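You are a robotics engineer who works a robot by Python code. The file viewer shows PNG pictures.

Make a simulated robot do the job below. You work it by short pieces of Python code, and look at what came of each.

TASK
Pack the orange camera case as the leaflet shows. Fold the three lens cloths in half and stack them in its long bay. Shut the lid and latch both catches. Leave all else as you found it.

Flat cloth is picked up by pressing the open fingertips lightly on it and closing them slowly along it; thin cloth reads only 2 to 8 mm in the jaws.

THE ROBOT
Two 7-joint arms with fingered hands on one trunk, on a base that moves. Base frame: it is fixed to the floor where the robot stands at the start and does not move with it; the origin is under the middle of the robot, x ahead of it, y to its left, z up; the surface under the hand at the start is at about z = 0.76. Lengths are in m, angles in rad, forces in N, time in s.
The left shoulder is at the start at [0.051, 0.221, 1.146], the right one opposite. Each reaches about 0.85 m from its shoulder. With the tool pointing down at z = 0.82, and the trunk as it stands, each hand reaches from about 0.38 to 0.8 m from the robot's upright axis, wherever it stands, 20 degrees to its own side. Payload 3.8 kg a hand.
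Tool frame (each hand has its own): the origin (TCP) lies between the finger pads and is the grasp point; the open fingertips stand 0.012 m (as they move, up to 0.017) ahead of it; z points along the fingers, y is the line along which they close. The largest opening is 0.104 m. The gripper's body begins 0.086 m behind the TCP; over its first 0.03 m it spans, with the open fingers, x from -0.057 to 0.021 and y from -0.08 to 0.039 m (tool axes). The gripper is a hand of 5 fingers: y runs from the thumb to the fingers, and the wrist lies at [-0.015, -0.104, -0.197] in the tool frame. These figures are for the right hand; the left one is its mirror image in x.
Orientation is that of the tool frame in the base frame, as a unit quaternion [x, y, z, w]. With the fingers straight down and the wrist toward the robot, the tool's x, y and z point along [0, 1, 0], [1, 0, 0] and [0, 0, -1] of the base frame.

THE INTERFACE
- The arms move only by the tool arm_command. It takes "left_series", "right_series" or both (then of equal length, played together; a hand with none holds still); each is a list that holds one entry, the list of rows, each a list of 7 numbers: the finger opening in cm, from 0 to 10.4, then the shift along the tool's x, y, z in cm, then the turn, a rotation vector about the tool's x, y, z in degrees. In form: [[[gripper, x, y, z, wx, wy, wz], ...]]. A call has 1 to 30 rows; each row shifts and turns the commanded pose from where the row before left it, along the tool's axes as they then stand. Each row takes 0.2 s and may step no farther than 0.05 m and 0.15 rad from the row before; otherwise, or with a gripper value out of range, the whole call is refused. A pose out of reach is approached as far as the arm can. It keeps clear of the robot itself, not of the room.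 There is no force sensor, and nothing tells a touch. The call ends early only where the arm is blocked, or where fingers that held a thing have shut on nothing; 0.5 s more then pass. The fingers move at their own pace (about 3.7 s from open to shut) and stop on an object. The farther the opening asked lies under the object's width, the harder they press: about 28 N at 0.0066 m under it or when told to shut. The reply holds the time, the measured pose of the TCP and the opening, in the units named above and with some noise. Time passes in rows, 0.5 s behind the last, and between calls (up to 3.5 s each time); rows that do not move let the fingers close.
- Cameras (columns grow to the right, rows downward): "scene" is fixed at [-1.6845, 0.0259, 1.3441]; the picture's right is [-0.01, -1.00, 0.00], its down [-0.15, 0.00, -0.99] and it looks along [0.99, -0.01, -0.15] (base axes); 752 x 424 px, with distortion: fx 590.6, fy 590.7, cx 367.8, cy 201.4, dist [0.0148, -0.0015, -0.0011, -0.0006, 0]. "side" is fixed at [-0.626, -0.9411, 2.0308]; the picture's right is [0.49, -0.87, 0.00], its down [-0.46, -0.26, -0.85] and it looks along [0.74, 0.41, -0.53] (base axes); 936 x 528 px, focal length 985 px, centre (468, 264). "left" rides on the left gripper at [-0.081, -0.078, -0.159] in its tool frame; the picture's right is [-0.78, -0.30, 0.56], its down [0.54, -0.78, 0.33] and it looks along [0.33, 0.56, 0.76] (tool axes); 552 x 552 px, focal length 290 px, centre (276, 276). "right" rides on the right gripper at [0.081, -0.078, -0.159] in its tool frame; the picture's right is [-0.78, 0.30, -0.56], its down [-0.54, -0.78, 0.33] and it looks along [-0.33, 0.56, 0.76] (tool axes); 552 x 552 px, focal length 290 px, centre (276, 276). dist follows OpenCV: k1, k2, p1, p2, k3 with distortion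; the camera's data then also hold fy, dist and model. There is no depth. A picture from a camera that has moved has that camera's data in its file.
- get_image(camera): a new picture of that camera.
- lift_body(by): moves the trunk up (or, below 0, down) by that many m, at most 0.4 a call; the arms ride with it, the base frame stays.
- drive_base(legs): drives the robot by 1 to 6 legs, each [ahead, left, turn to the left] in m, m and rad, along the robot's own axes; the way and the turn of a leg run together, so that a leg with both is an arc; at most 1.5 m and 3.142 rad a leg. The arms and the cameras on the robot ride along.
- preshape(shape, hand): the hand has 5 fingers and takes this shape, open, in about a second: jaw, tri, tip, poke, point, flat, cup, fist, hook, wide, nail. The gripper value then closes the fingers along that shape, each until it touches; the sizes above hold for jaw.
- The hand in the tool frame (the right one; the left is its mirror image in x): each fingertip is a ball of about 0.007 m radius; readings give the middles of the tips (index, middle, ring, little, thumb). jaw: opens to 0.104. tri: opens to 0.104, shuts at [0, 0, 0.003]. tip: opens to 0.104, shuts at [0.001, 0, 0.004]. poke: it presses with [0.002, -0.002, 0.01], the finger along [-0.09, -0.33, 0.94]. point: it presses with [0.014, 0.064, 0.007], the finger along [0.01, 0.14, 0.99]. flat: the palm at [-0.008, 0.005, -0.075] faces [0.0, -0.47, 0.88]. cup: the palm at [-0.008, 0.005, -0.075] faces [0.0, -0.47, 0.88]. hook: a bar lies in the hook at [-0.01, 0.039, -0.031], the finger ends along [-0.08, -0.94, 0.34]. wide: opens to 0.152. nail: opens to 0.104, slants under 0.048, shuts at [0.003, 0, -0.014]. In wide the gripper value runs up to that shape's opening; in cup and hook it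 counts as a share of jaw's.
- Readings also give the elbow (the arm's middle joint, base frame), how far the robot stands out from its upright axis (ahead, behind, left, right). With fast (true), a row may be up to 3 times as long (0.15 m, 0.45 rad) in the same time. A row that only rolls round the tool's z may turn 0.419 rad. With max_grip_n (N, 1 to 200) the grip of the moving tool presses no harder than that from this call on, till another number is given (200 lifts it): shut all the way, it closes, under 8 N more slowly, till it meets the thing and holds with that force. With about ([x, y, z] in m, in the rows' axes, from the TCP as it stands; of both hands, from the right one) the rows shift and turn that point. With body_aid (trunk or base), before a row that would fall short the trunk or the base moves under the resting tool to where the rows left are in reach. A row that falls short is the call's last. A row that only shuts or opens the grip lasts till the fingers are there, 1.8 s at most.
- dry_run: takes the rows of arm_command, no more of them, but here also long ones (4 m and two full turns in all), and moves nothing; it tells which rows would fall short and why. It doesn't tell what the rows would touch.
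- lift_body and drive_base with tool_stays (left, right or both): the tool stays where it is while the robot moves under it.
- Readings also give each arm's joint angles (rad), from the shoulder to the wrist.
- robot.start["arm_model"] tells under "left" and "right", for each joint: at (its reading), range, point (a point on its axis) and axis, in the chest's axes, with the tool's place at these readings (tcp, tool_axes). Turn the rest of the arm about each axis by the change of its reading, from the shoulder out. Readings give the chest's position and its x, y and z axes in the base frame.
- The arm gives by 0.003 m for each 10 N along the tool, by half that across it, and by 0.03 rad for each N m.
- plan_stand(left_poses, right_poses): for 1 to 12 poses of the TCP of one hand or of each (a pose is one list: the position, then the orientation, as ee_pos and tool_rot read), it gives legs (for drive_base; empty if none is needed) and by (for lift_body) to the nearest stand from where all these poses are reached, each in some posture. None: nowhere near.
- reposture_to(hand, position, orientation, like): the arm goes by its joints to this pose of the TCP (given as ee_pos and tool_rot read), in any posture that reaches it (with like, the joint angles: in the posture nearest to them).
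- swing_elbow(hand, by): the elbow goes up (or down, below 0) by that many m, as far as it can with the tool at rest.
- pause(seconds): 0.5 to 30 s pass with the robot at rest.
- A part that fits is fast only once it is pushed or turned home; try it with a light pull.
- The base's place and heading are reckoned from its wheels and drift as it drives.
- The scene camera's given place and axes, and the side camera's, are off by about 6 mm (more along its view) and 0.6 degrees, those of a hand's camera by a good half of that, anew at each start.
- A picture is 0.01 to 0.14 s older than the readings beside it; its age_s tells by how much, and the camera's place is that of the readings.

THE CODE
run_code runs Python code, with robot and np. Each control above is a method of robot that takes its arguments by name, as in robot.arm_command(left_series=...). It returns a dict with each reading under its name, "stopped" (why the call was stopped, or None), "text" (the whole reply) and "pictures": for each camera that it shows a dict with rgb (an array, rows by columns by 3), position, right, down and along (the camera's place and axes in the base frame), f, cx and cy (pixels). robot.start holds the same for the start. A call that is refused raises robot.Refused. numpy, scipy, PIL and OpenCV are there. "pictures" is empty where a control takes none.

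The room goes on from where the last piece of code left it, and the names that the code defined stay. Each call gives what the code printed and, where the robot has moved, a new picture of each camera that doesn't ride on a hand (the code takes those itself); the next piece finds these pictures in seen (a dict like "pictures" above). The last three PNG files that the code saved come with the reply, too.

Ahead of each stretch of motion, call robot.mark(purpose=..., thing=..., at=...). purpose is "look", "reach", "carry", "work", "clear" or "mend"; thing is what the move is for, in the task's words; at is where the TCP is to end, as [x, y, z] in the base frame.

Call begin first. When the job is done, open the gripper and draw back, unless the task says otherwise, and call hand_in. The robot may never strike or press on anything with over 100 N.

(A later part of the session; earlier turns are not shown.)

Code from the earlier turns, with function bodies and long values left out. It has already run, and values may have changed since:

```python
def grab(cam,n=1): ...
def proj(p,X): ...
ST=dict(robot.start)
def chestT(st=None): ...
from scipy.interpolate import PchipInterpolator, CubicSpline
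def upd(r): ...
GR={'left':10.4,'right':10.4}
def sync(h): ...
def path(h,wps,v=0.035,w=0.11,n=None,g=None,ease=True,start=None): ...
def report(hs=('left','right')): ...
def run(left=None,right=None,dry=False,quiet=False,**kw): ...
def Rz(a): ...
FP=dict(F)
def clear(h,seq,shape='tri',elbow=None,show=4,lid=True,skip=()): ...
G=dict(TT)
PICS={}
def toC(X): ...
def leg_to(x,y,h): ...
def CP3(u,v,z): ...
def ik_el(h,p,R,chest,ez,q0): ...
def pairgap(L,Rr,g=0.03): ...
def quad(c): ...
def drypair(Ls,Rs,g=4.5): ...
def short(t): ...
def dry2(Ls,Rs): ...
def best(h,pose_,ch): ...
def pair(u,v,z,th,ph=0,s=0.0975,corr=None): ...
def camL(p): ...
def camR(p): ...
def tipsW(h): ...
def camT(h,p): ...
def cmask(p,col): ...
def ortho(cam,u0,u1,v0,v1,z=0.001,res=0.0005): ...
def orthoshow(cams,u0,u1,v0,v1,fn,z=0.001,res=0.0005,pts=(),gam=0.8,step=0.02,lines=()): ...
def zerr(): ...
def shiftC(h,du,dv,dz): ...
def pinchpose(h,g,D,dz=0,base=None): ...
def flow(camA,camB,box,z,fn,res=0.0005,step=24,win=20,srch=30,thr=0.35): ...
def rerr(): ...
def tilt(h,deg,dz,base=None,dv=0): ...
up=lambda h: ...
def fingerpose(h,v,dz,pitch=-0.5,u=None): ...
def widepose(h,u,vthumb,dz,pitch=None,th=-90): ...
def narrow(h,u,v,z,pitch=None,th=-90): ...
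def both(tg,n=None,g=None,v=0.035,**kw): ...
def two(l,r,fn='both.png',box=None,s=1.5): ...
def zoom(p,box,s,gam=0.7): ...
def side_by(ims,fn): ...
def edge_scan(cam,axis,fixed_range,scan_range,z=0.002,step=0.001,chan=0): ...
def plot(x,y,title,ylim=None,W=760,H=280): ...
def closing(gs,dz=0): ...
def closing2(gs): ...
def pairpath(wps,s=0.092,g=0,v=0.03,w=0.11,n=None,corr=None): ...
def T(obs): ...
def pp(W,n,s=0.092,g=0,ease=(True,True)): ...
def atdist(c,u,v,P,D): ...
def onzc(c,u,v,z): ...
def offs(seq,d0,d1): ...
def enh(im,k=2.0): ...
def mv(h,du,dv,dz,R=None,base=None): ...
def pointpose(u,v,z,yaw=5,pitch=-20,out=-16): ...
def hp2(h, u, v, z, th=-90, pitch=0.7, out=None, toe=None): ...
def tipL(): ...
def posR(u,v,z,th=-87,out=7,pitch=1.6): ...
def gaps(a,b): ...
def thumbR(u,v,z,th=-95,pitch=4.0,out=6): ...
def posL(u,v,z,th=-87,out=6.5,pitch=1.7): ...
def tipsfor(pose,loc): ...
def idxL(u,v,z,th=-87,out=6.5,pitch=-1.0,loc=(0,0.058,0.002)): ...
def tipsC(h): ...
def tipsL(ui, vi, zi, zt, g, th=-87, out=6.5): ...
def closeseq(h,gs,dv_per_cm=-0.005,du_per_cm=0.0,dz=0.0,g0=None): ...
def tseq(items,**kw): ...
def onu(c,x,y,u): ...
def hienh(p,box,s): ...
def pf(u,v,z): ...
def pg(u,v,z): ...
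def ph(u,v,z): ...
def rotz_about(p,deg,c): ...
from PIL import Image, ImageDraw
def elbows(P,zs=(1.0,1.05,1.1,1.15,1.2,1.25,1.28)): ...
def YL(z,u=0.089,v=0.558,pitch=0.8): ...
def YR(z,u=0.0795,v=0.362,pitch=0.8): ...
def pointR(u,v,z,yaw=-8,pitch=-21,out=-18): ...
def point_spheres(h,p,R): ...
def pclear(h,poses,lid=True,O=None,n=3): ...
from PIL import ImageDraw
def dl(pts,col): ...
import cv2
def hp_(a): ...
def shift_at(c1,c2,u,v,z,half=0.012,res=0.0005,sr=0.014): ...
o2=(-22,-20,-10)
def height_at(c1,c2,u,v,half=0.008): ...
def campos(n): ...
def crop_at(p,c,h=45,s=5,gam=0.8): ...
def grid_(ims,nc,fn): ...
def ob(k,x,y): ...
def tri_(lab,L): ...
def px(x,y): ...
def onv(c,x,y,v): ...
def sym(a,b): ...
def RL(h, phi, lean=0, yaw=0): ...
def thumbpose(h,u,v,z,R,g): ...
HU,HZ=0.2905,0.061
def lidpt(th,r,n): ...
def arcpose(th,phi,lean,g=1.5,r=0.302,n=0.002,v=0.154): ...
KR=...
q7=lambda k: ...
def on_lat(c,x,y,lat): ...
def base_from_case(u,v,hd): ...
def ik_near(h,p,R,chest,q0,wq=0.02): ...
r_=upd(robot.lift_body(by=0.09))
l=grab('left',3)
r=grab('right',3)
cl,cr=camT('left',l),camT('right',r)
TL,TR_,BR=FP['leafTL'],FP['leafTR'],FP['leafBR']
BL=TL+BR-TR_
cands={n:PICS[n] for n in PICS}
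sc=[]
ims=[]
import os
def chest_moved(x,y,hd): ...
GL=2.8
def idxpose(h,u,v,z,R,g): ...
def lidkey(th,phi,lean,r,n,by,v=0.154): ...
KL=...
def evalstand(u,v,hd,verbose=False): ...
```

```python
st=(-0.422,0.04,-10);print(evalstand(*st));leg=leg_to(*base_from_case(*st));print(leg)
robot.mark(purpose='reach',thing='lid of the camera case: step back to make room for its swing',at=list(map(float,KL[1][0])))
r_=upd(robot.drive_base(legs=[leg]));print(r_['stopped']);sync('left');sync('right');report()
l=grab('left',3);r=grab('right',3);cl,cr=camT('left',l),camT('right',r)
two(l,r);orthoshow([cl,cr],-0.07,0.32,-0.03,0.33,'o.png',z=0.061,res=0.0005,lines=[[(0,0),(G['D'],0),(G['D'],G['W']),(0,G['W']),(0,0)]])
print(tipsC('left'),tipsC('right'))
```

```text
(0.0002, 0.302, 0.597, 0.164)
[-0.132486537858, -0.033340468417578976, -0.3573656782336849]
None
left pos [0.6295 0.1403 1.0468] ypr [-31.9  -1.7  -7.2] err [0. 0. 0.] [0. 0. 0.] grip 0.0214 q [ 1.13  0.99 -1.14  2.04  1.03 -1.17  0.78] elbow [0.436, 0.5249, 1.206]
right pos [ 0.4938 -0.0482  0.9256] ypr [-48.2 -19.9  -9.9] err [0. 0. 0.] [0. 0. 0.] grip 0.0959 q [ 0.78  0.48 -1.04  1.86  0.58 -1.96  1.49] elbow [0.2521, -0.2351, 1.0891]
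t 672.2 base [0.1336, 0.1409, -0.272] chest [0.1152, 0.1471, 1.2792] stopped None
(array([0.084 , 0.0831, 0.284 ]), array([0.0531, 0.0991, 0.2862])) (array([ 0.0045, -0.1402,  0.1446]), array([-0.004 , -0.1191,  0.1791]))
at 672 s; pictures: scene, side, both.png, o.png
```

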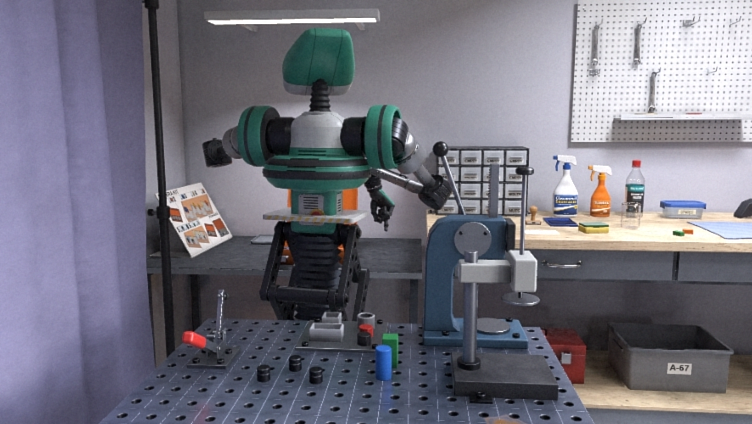

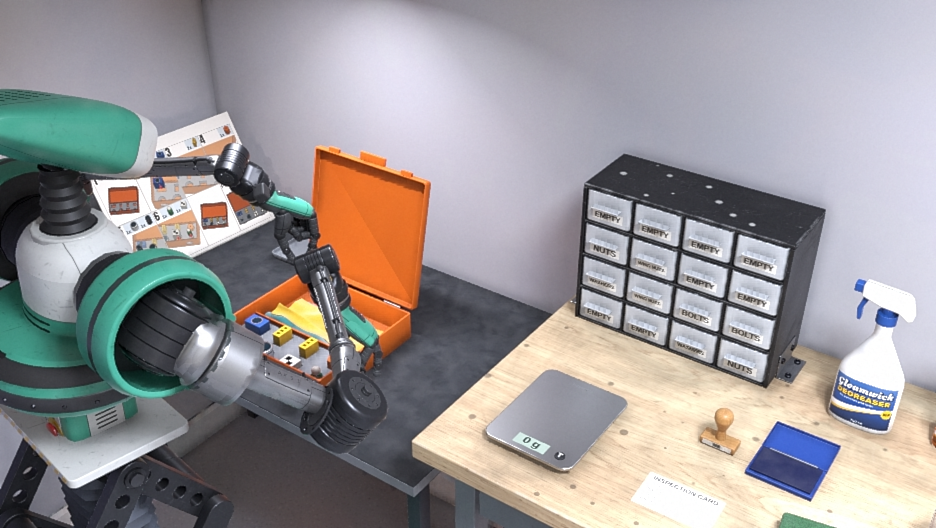

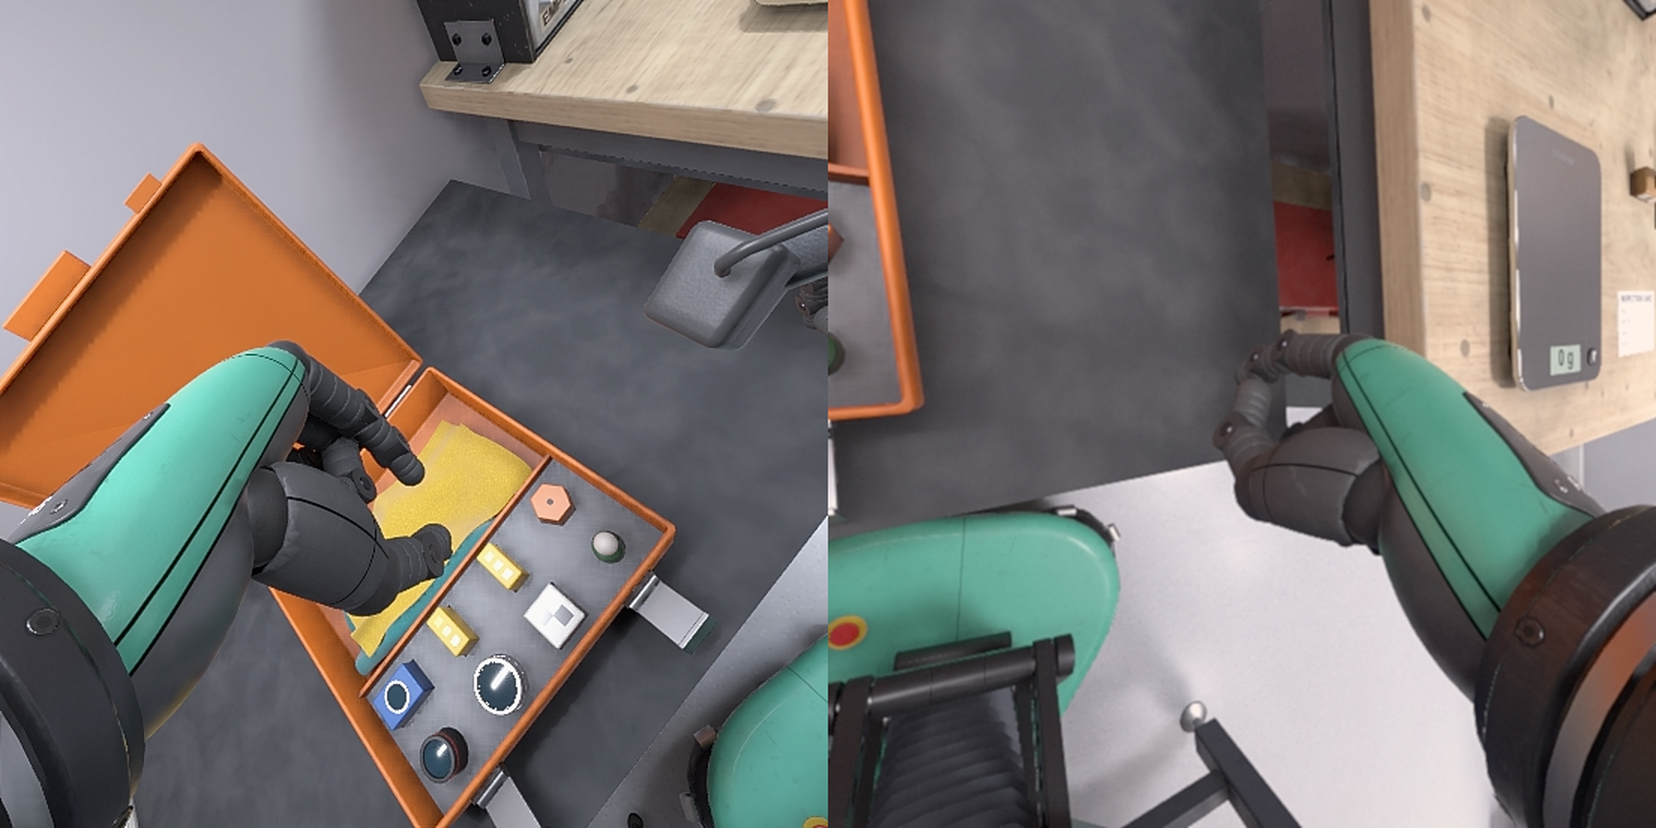

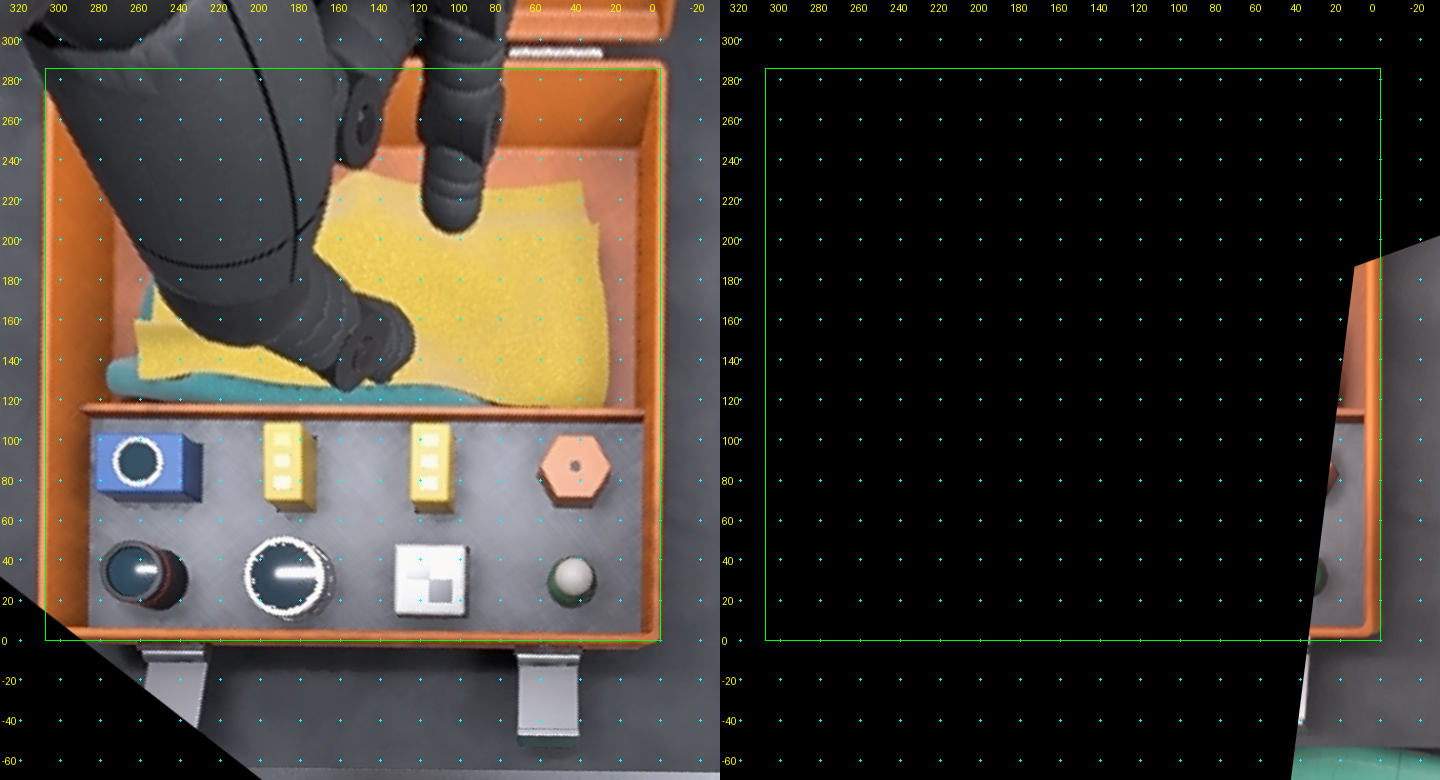

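```python
def mk_arc(ths):
    T_=[102.7,95,86,75,60,45,30,15,0]
    PH=[12,9,6,11,22,32,40,45,48];LE=[5,6,8,10,12,15,18,20,22]
    out=[]
    for th in ths:
        phi=float(PchipInterpolator(T_[::-1],PH[::-1])(max(th,0)));le=float(np.interp(th,T_[::-1],LE[::-1]))
        al=np.radians(phi-(90-th));d=GL/100+0.0135
        ri=float(np.interp(th,[86,102.7],[0.3055,0.300]))
        rt=ri-d*np.sin(al) if th>=86 else 0.304
        nt=0.0225-d*np.cos(al)
        u,z=lidpt(th,rt,nt);out.append((*thumbpose('left',u,0.154,z,RL('left',phi,le),GL),GL))
    return out
u,z=lidpt(102.7,0.333,0.0275);hov=idxpose('left',u,0.154,z,RL('left',12,5),GL)
WL=[(CP3(0.19,0.122,0.365),RL('left',5,6,-12)),(CP3(0.30,0.148,0.405),RL('left',10,5,-3)),hov]
Ls=path('left',WL,g=GL)
sb=thumbpose('right',-0.08,-0.055,0.035,RL('right',48,25),10)
WR=[(CP3(-0.03,-0.11,0.135),RL('right',15,8,-20)),sb]
Rs=path('right',WR,g=10,n=None);N=max(len(Ls),len(Rs))
Ls=path('left',WL,g=GL,n=N);Rs=path('right',WR,g=10,n=N)
print(N,dry2(Ls,Rs),min(gaps(Ls,Rs)));clear('left',Ls,shape='tip');clear('right',Rs,shape='jaw')
A=mk_arc([102.7,95,86,75,65,55,45,35,25,15,7,0])
print(dry2(Ls[1::2]+[Ls[-1]]+A,Rs[1::2]+[Rs[-1]]))
print([toC(a[0]).round(3) for a in A])
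```

```text
16 every row is in reach 0.082
clear: [('lid', np.float64(0.01), 'thumb', 15), ('wall', np.float64(0.137), 'finger', 15), ('wF', np.float64(0.232), 'thumb', 0), ('grn', np.float64(0.235), 'thumb', 0)]
clear: [('wF', np.float64(0.071), 'finger', 15), ('wR', np.float64(0.071), 'finger', 15), ('grn', np.float64(0.098), 'finger', 15), ('bench', np.float64(0.116), 'finger', 0)]
every row is in reach
[array([0.358, 0.154, 0.347]), array([0.319, 0.154, 0.36 ]), array([0.271, 0.154, 0.368]), array([0.214, 0.154, 0.357]), array([0.165, 0.155, 0.338]), array([0.119, 0.155, 0.311]), array([0.08 , 0.155, 0.277]), array([0.047, 0.155, 0.237]), array([0.023, 0.155, 0.192]), array([0.007, 0.155, 0.144]), array([0.   , 0.155, 0.105]), array([-0.001,  0.155,  0.07 ])]
at 672 s; pictures: scene, side
```

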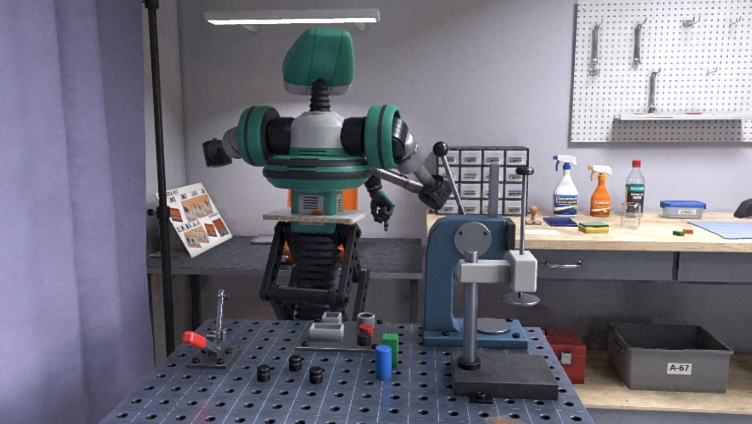

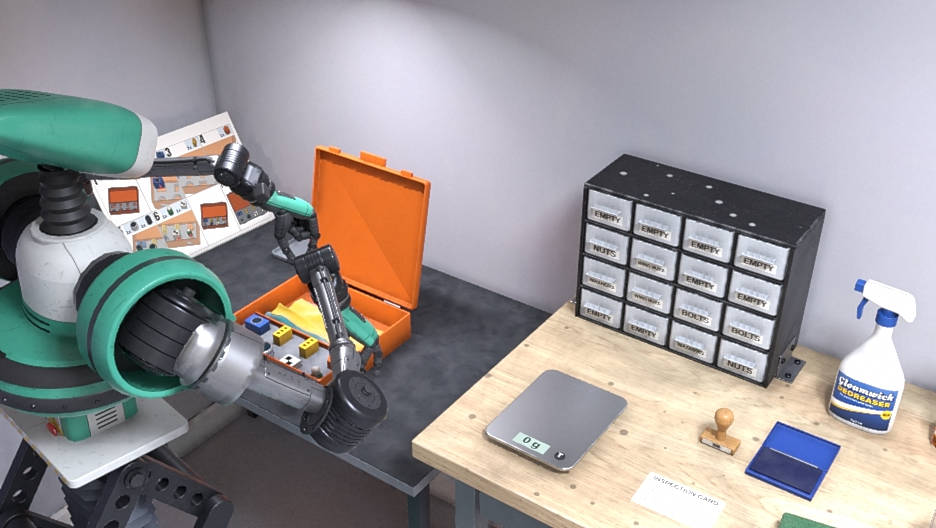

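```python
def lidc(X,th=102.7):
    u,v,z=toC(X);t=np.radians(th);du,dz=u-HU,z-HZ
    return np.array([-du*np.cos(t)+dz*np.sin(t),du*np.sin(t)+dz*np.cos(t),v])
print([lidc(p+R@np.array([0,0.02,0.004])).round(3)[:2] for p,R,g in Ls[-7:]])
robot.mark(purpose='reach',thing='lid of the camera case, by its centre tab',at=list(map(float,A[0][0])))
upd(robot.preshape(shape='jaw',hand='right'));GR['right']=10.4
Rs=[(p,R,10.2) for p,R,g in Rs]
run(left=Ls,right=Rs)
l=grab('left',4);r=grab('right',2);cl,cr=camT('left',l),camT('right',r)
two(l,r);s=grab('side',8);zoom(s,(305,105,440,205),9,1.0).save('z.png')
print(tipsC('left'),[lidc(CP3(*x)).round(4) for x in tipsC('left')],tipsC('right'))
```

```text
[array([ 0.324, -0.085]), array([ 0.335, -0.065]), array([ 0.342, -0.045]), array([ 0.344, -0.023]), array([0.341, 0.   ]), array([0.336, 0.019]), array([0.333, 0.027])]
NOTE ["left joints allow a turn about the tool's z of: [0.524, -0.524]", "right joints allow a turn about the tool's z of: [3.142, -2.443]"]
left pos [0.9349 0.1728 1.1375] ypr [-5.9 11.7 -4.9] err [-0.3  0.2 -0.3] [0.3 0.1 0. ] grip 0.0282 q [ 1.47  0.4  -1.08  0.74  0.85 -0.96  0.52] elbow [0.504, 0.3611, 1.2562]
right pos [0.5021 0.0055 0.8377] ypr [-5.8 48.1 24.9] err [-0.1 -0.1 -0. ] [-0.1 -0.  -0.1] grip 0.0949 q [ 0.44  0.79 -1.52  1.72 -1.55 -0.86  2.59] elbow [0.1321, -0.2799, 1.07]
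t 676.8 base [0.1338, 0.1409, -0.272] chest [0.1149, 0.1472, 1.279] stopped None
(array([0.3916, 0.1539, 0.3799]), array([0.3488, 0.154 , 0.3716])) [array([0.3333, 0.0285, 0.1539]), array([ 0.3158, -0.0114,  0.154 ])] (array([-0.005 , -0.0497,  0.122 ]), array([-0.0822, -0.0555,  0.0342]))
at 683 s; pictures: scene, side, both.png, z.png
```

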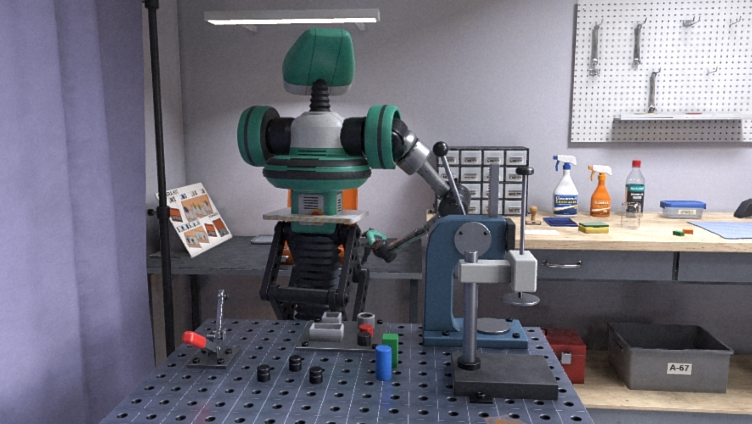

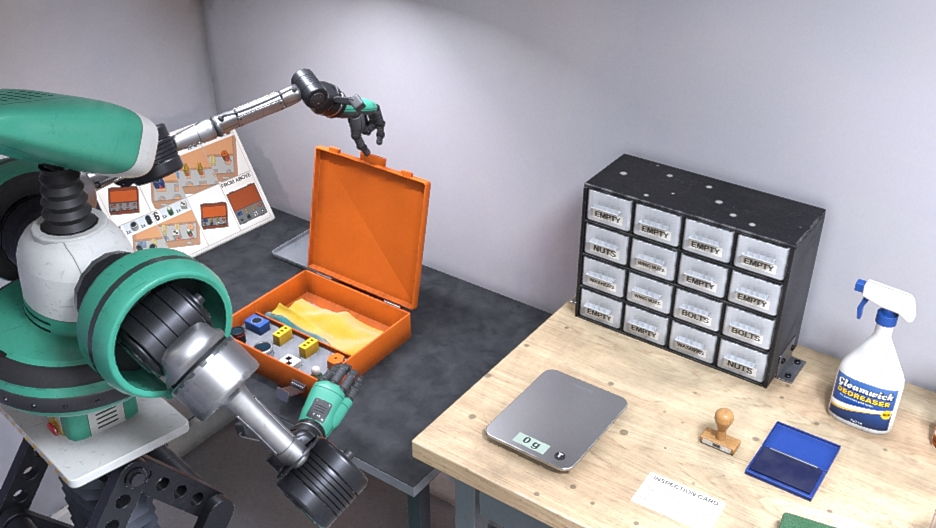

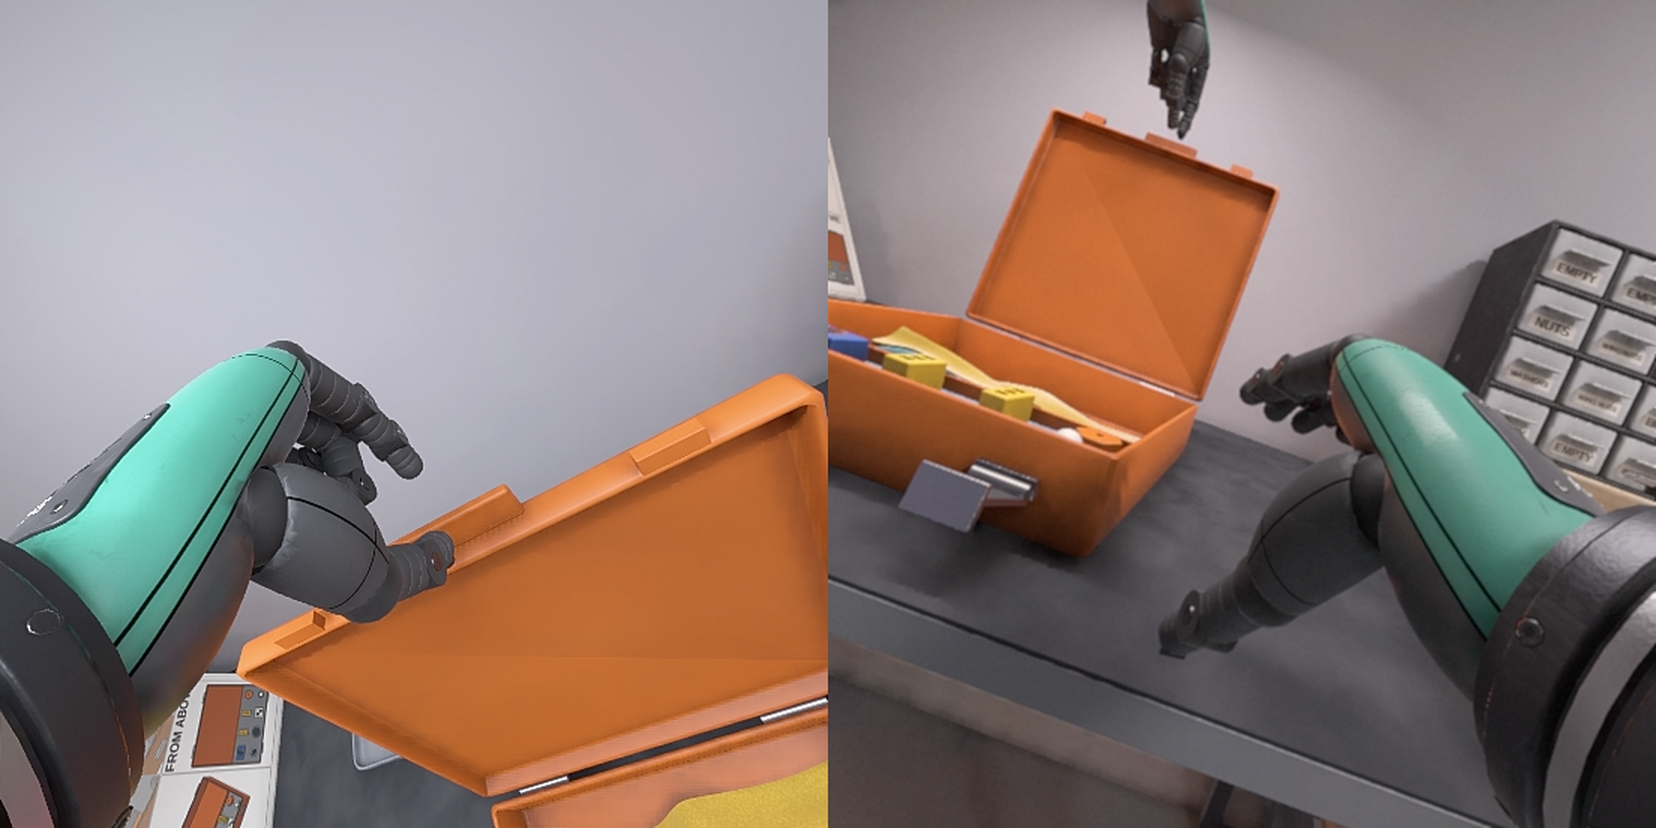

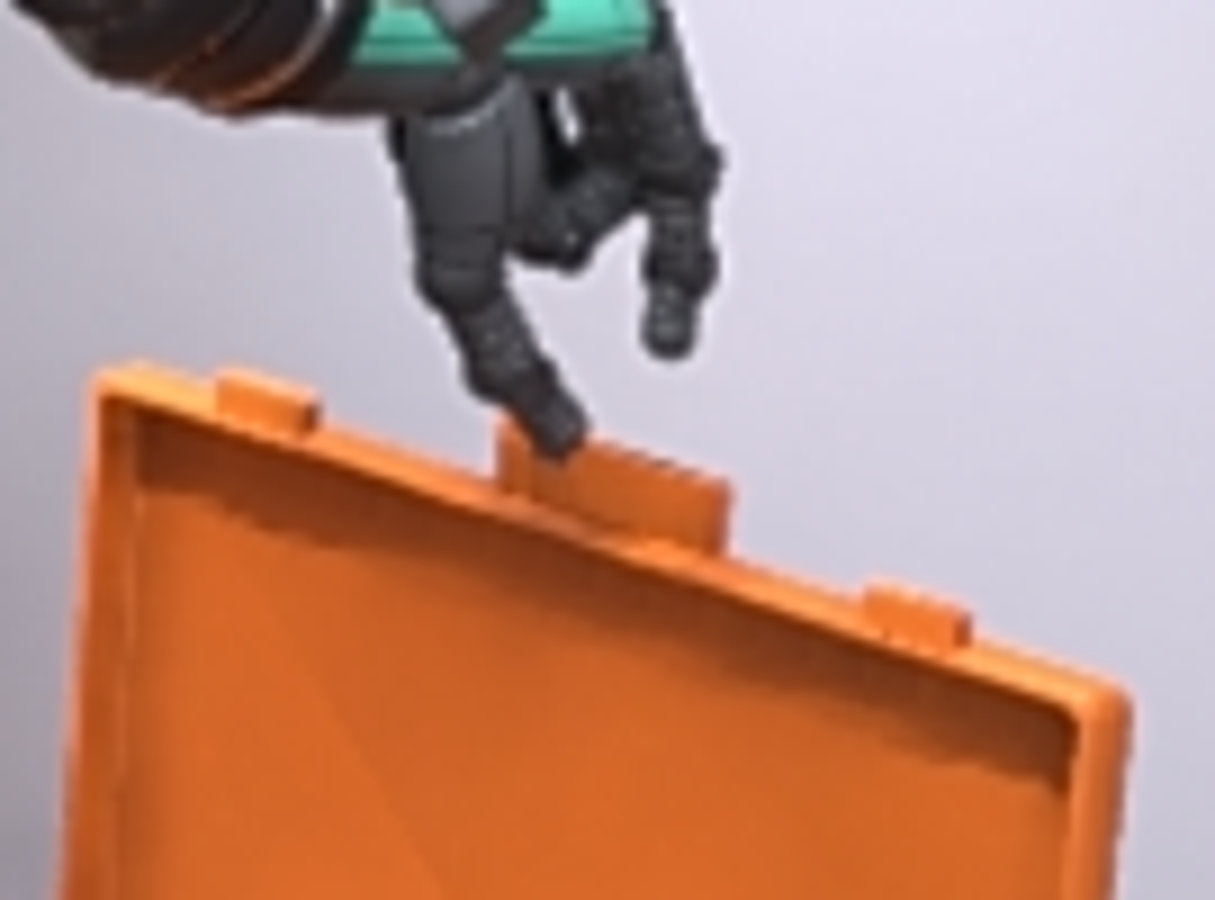

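```python
def lidmodel(th):
    P=lambda r,n,v:(lidpt(th,r,n)[0],v,lidpt(th,r,n)[1])
    W_=G['W'];L=[]
    L.append([P(0.005,0,0),P(0.2915,0,0),P(0.2915,0,W_),P(0.005,0,W_),P(0.005,0,0)])
    L.append([P(0.005,0.0155,0),P(0.2915,0.0155,0),P(0.2915,0.0155,W_),P(0.005,0.0155,W_)])
    for n in (0.0105,0.0155): L.append([P(0.2915,n,0.119),P(0.3095,n,0.119),P(0.3095,n,0.1885),P(0.2915,n,0.1885)])
    for v0 in (0.0398,0.2356):
        for n in (0,0.0058): L.append([P(0.2915,n,v0),P(0.2995,n,v0),P(0.2995,n,v0+0.032),P(0.2915,n,v0+0.032)])
    return L
def casemodel():
    D_,W_,H_=G['D'],G['W'],G['H']
    return [[(0,0,H_),(D_,0,H_),(D_,W_,H_),(0,W_,H_),(0,0,H_),(0,0,0),(D_,0,0)],[(0,0,0),(0,W_,0),(0,W_,H_)]]
def catchmodel(vc,ang=20,hu=-0.010,hz=0.032):
    a=np.radians(ang);er=np.array([-np.cos(a),np.sin(a)]);en=np.array([np.sin(a),np.cos(a)])
    P=lambda r,n,v:(hu+r*er[0]+n*en[0],v,hz+r*er[1]+n*en[1])
    return [[P(0.0425,0.0035,vc-0.016),P(0.0425,0.0035,vc+0.016),P(0.0425,-0.0184,vc+0.016),P(0.0425,-0.0184,vc-0.016),P(0.0425,0.0035,vc-0.016)],[P(0.04,-0.004,vc-0.016),P(0,-0.004,vc-0.016),P(0,0,vc-0.016),P(0,0,vc+0.016)]]
def overlay(cam,box,k,lines,gam=0.8,off=(0,0,0),pts=()):
    im=zoom(cam,box,k,gam);dr=ImageDraw.Draw(im)
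    for L in lines:
        Q=[]
        for a,b_ in zip(L[:-1],L[1:]):
            for t in np.linspace(0,1,8):
                X=CP3(*(np.array(a)*(1-t)+np.array(b_)*t+off))
                if (X-cam['position'])@cam['along']>0.02: Q.append(tuple((proj(cam,X)-box[:2]+0.5)*k))
        if len(Q)>1: dr.line(Q,fill=(0,255,0))
    for X in pts:
        x,y=(proj(cam,CP3(*X))-box[:2]+0.5)*k;dr.line([x-6,y,x+6,y],fill=(0,255,255));dr.line([x,y-6,x,y+6],fill=(0,255,255))
    return im
overlay(cl,(140,220,552,552),3.6,lidmodel(102.7)+casemodel(),pts=tipsC('left')).save('z.png')
overlay(cr,(0,40,330,450),3.4,lidmodel(102.7)+casemodel()+catchmodel(0.056),pts=tipsC('right')+tipsC('left')).save('z2.png')
lH,rH=l,r
```

```text
at 683 s; pictures: z.png, z2.png
```

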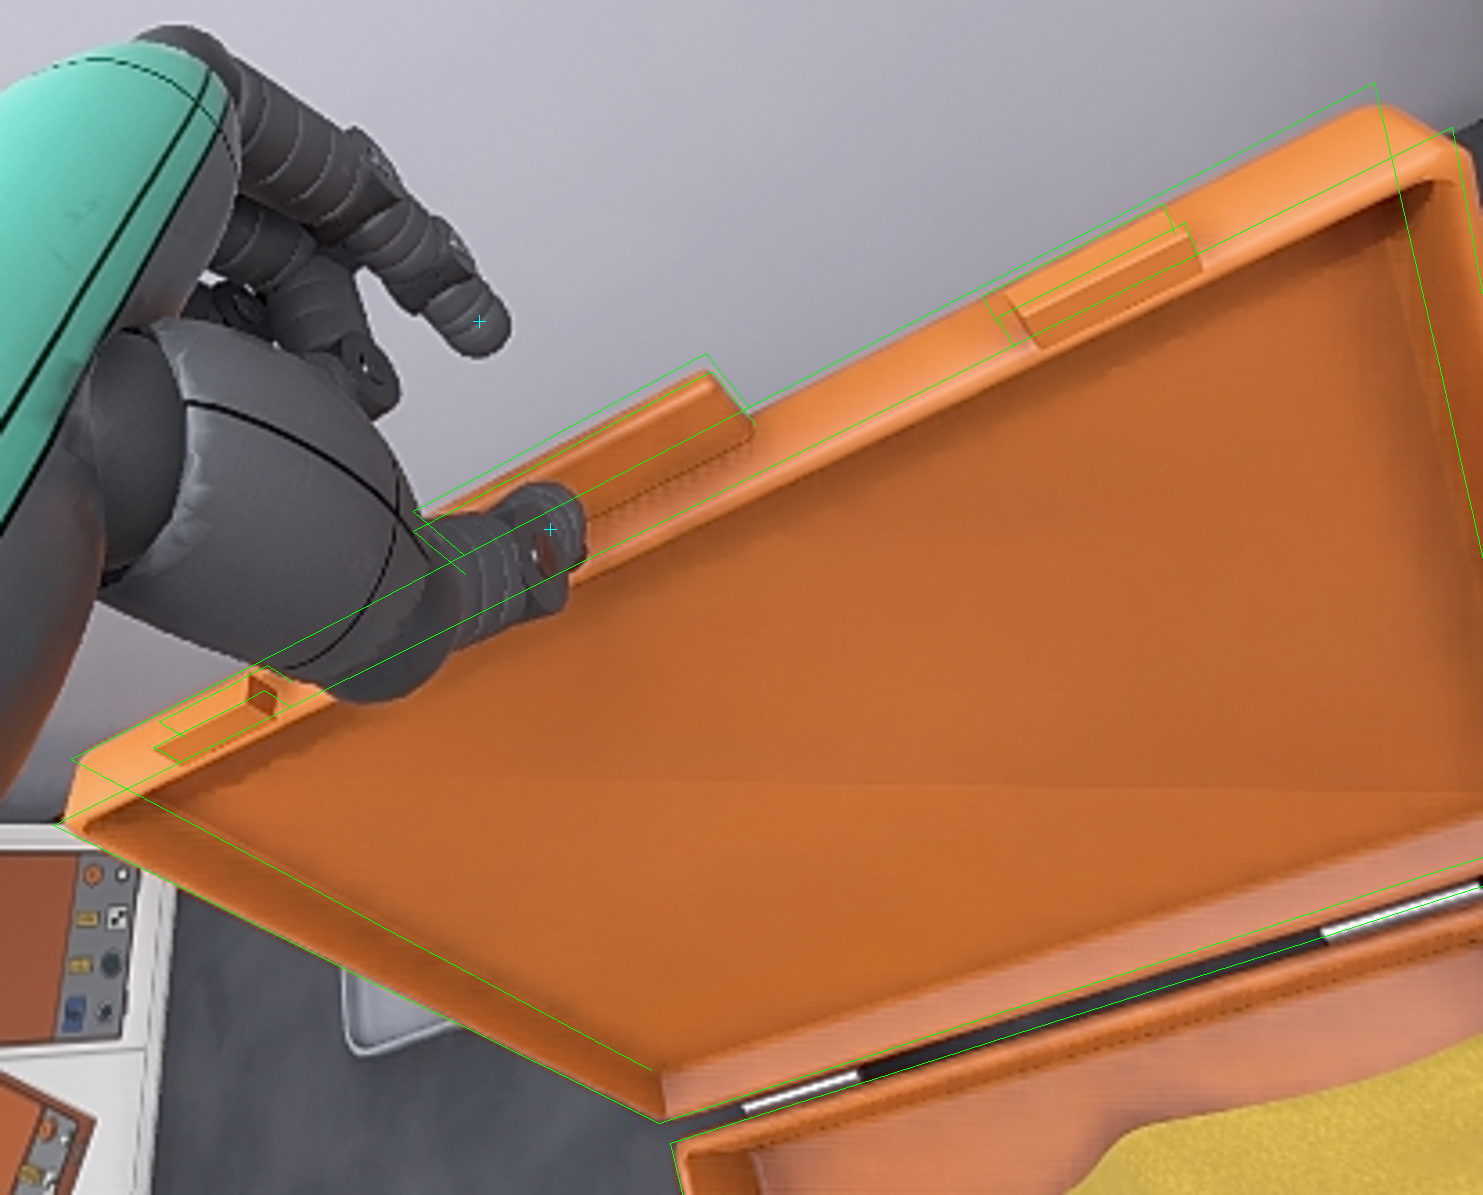

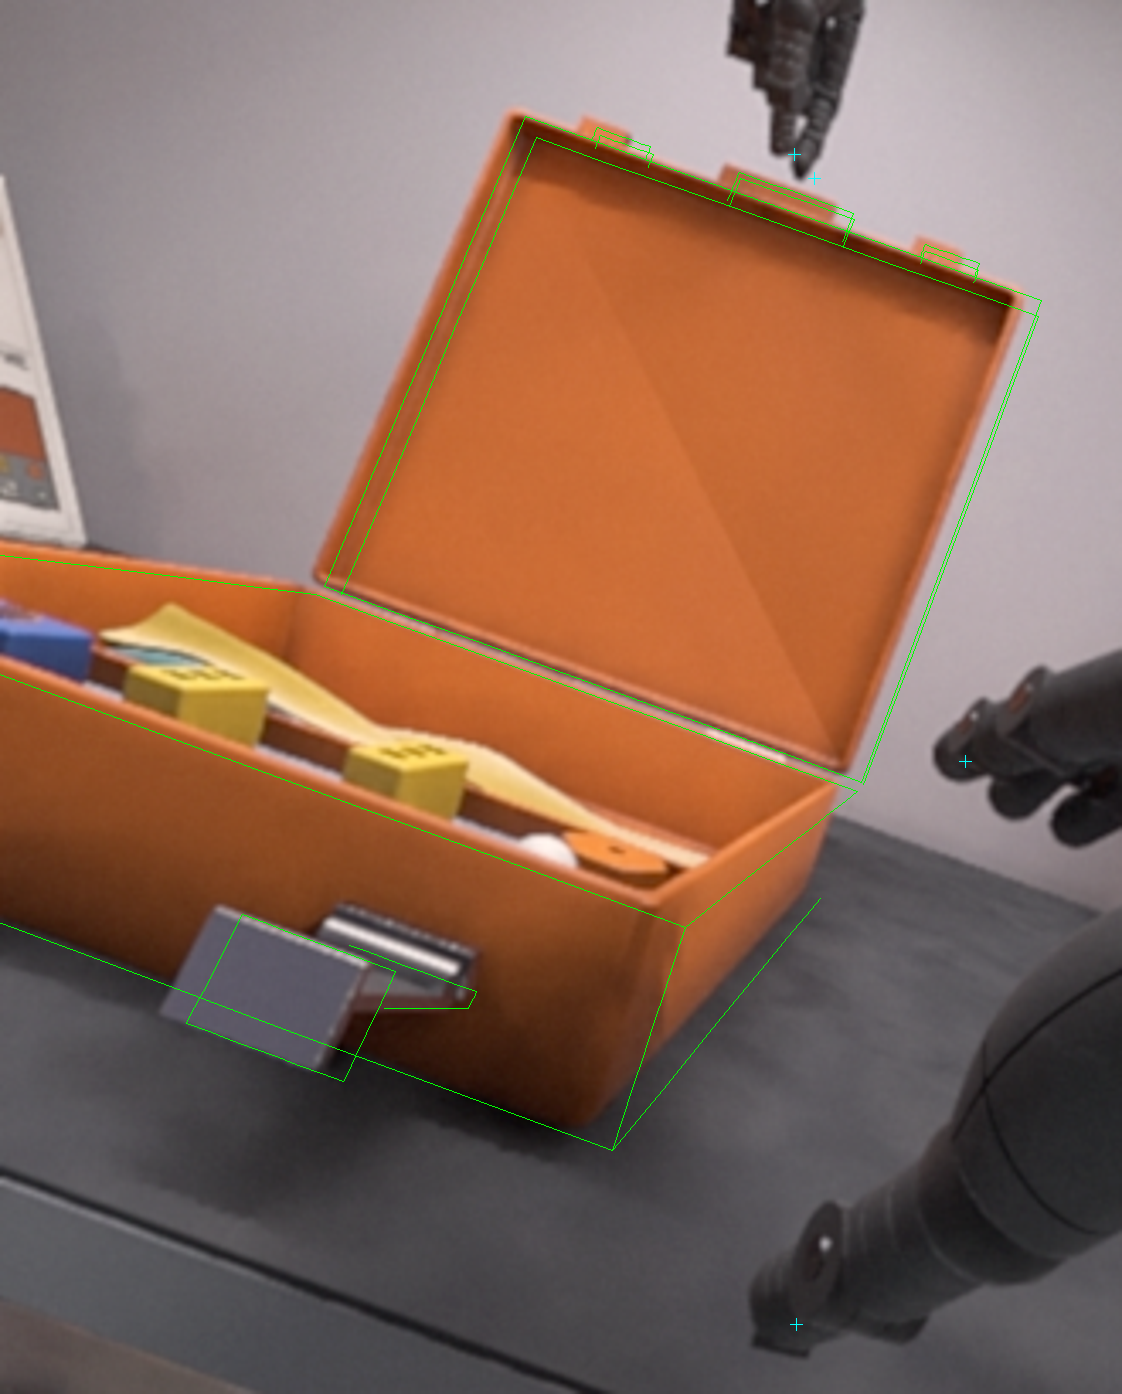

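```python
def ipose(r,n): u,z=lidpt(102.7,r,n);return (*idxpose('left',u,0.154,z,RL('left',12,5),GL),GL)
S1=[ipose(0.318,0.027),ipose(0.303,0.0255),ipose(0.300,0.024)]+mk_arc([101.5,98.5,94.5,90.5,87,84,81,78,75,72])
robot.mark(purpose='work',thing='lid of the camera case: swing it shut',at=list(map(float,A[-1][0])))
run(left=S1)
l=grab('left',3);r=grab('right',2);cl,cr=camT('left',l),camT('right',r)
two(l,r);s=grab('side',6);zoom(s,(255,105,440,255),7,1.0).save('z2.png')
overlay(cl,(140,220,452,500),4,lidmodel(72)+casemodel(),pts=tipsC('left')).save('z.png')
print([lidc(CP3(*x),72).round(4) for x in tipsC('left')])
```

```text
NOTE ["left joints allow a turn about the tool's z of: [2.618, -2.793]"]
left pos [0.7643 0.1902 1.1102] ypr [ -5.9  12.9 -10.5] err [-0.7 -0.1  0.2] [ 0.  -0.1  0. ] grip 0.0286 q [ 1.18  0.98 -1.07  1.84  0.74 -1.13  1.08] elbow [0.4409, 0.5219, 1.215]
t 686.3 base [0.1338, 0.1409, -0.272] chest [0.1143, 0.1474, 1.2791] stopped None
[array([0.2996, 0.0232, 0.1533]), array([ 0.3041, -0.02  ,  0.1534])]
at 691 s; pictures: scene, side, both.png, z2.png, z.png
```

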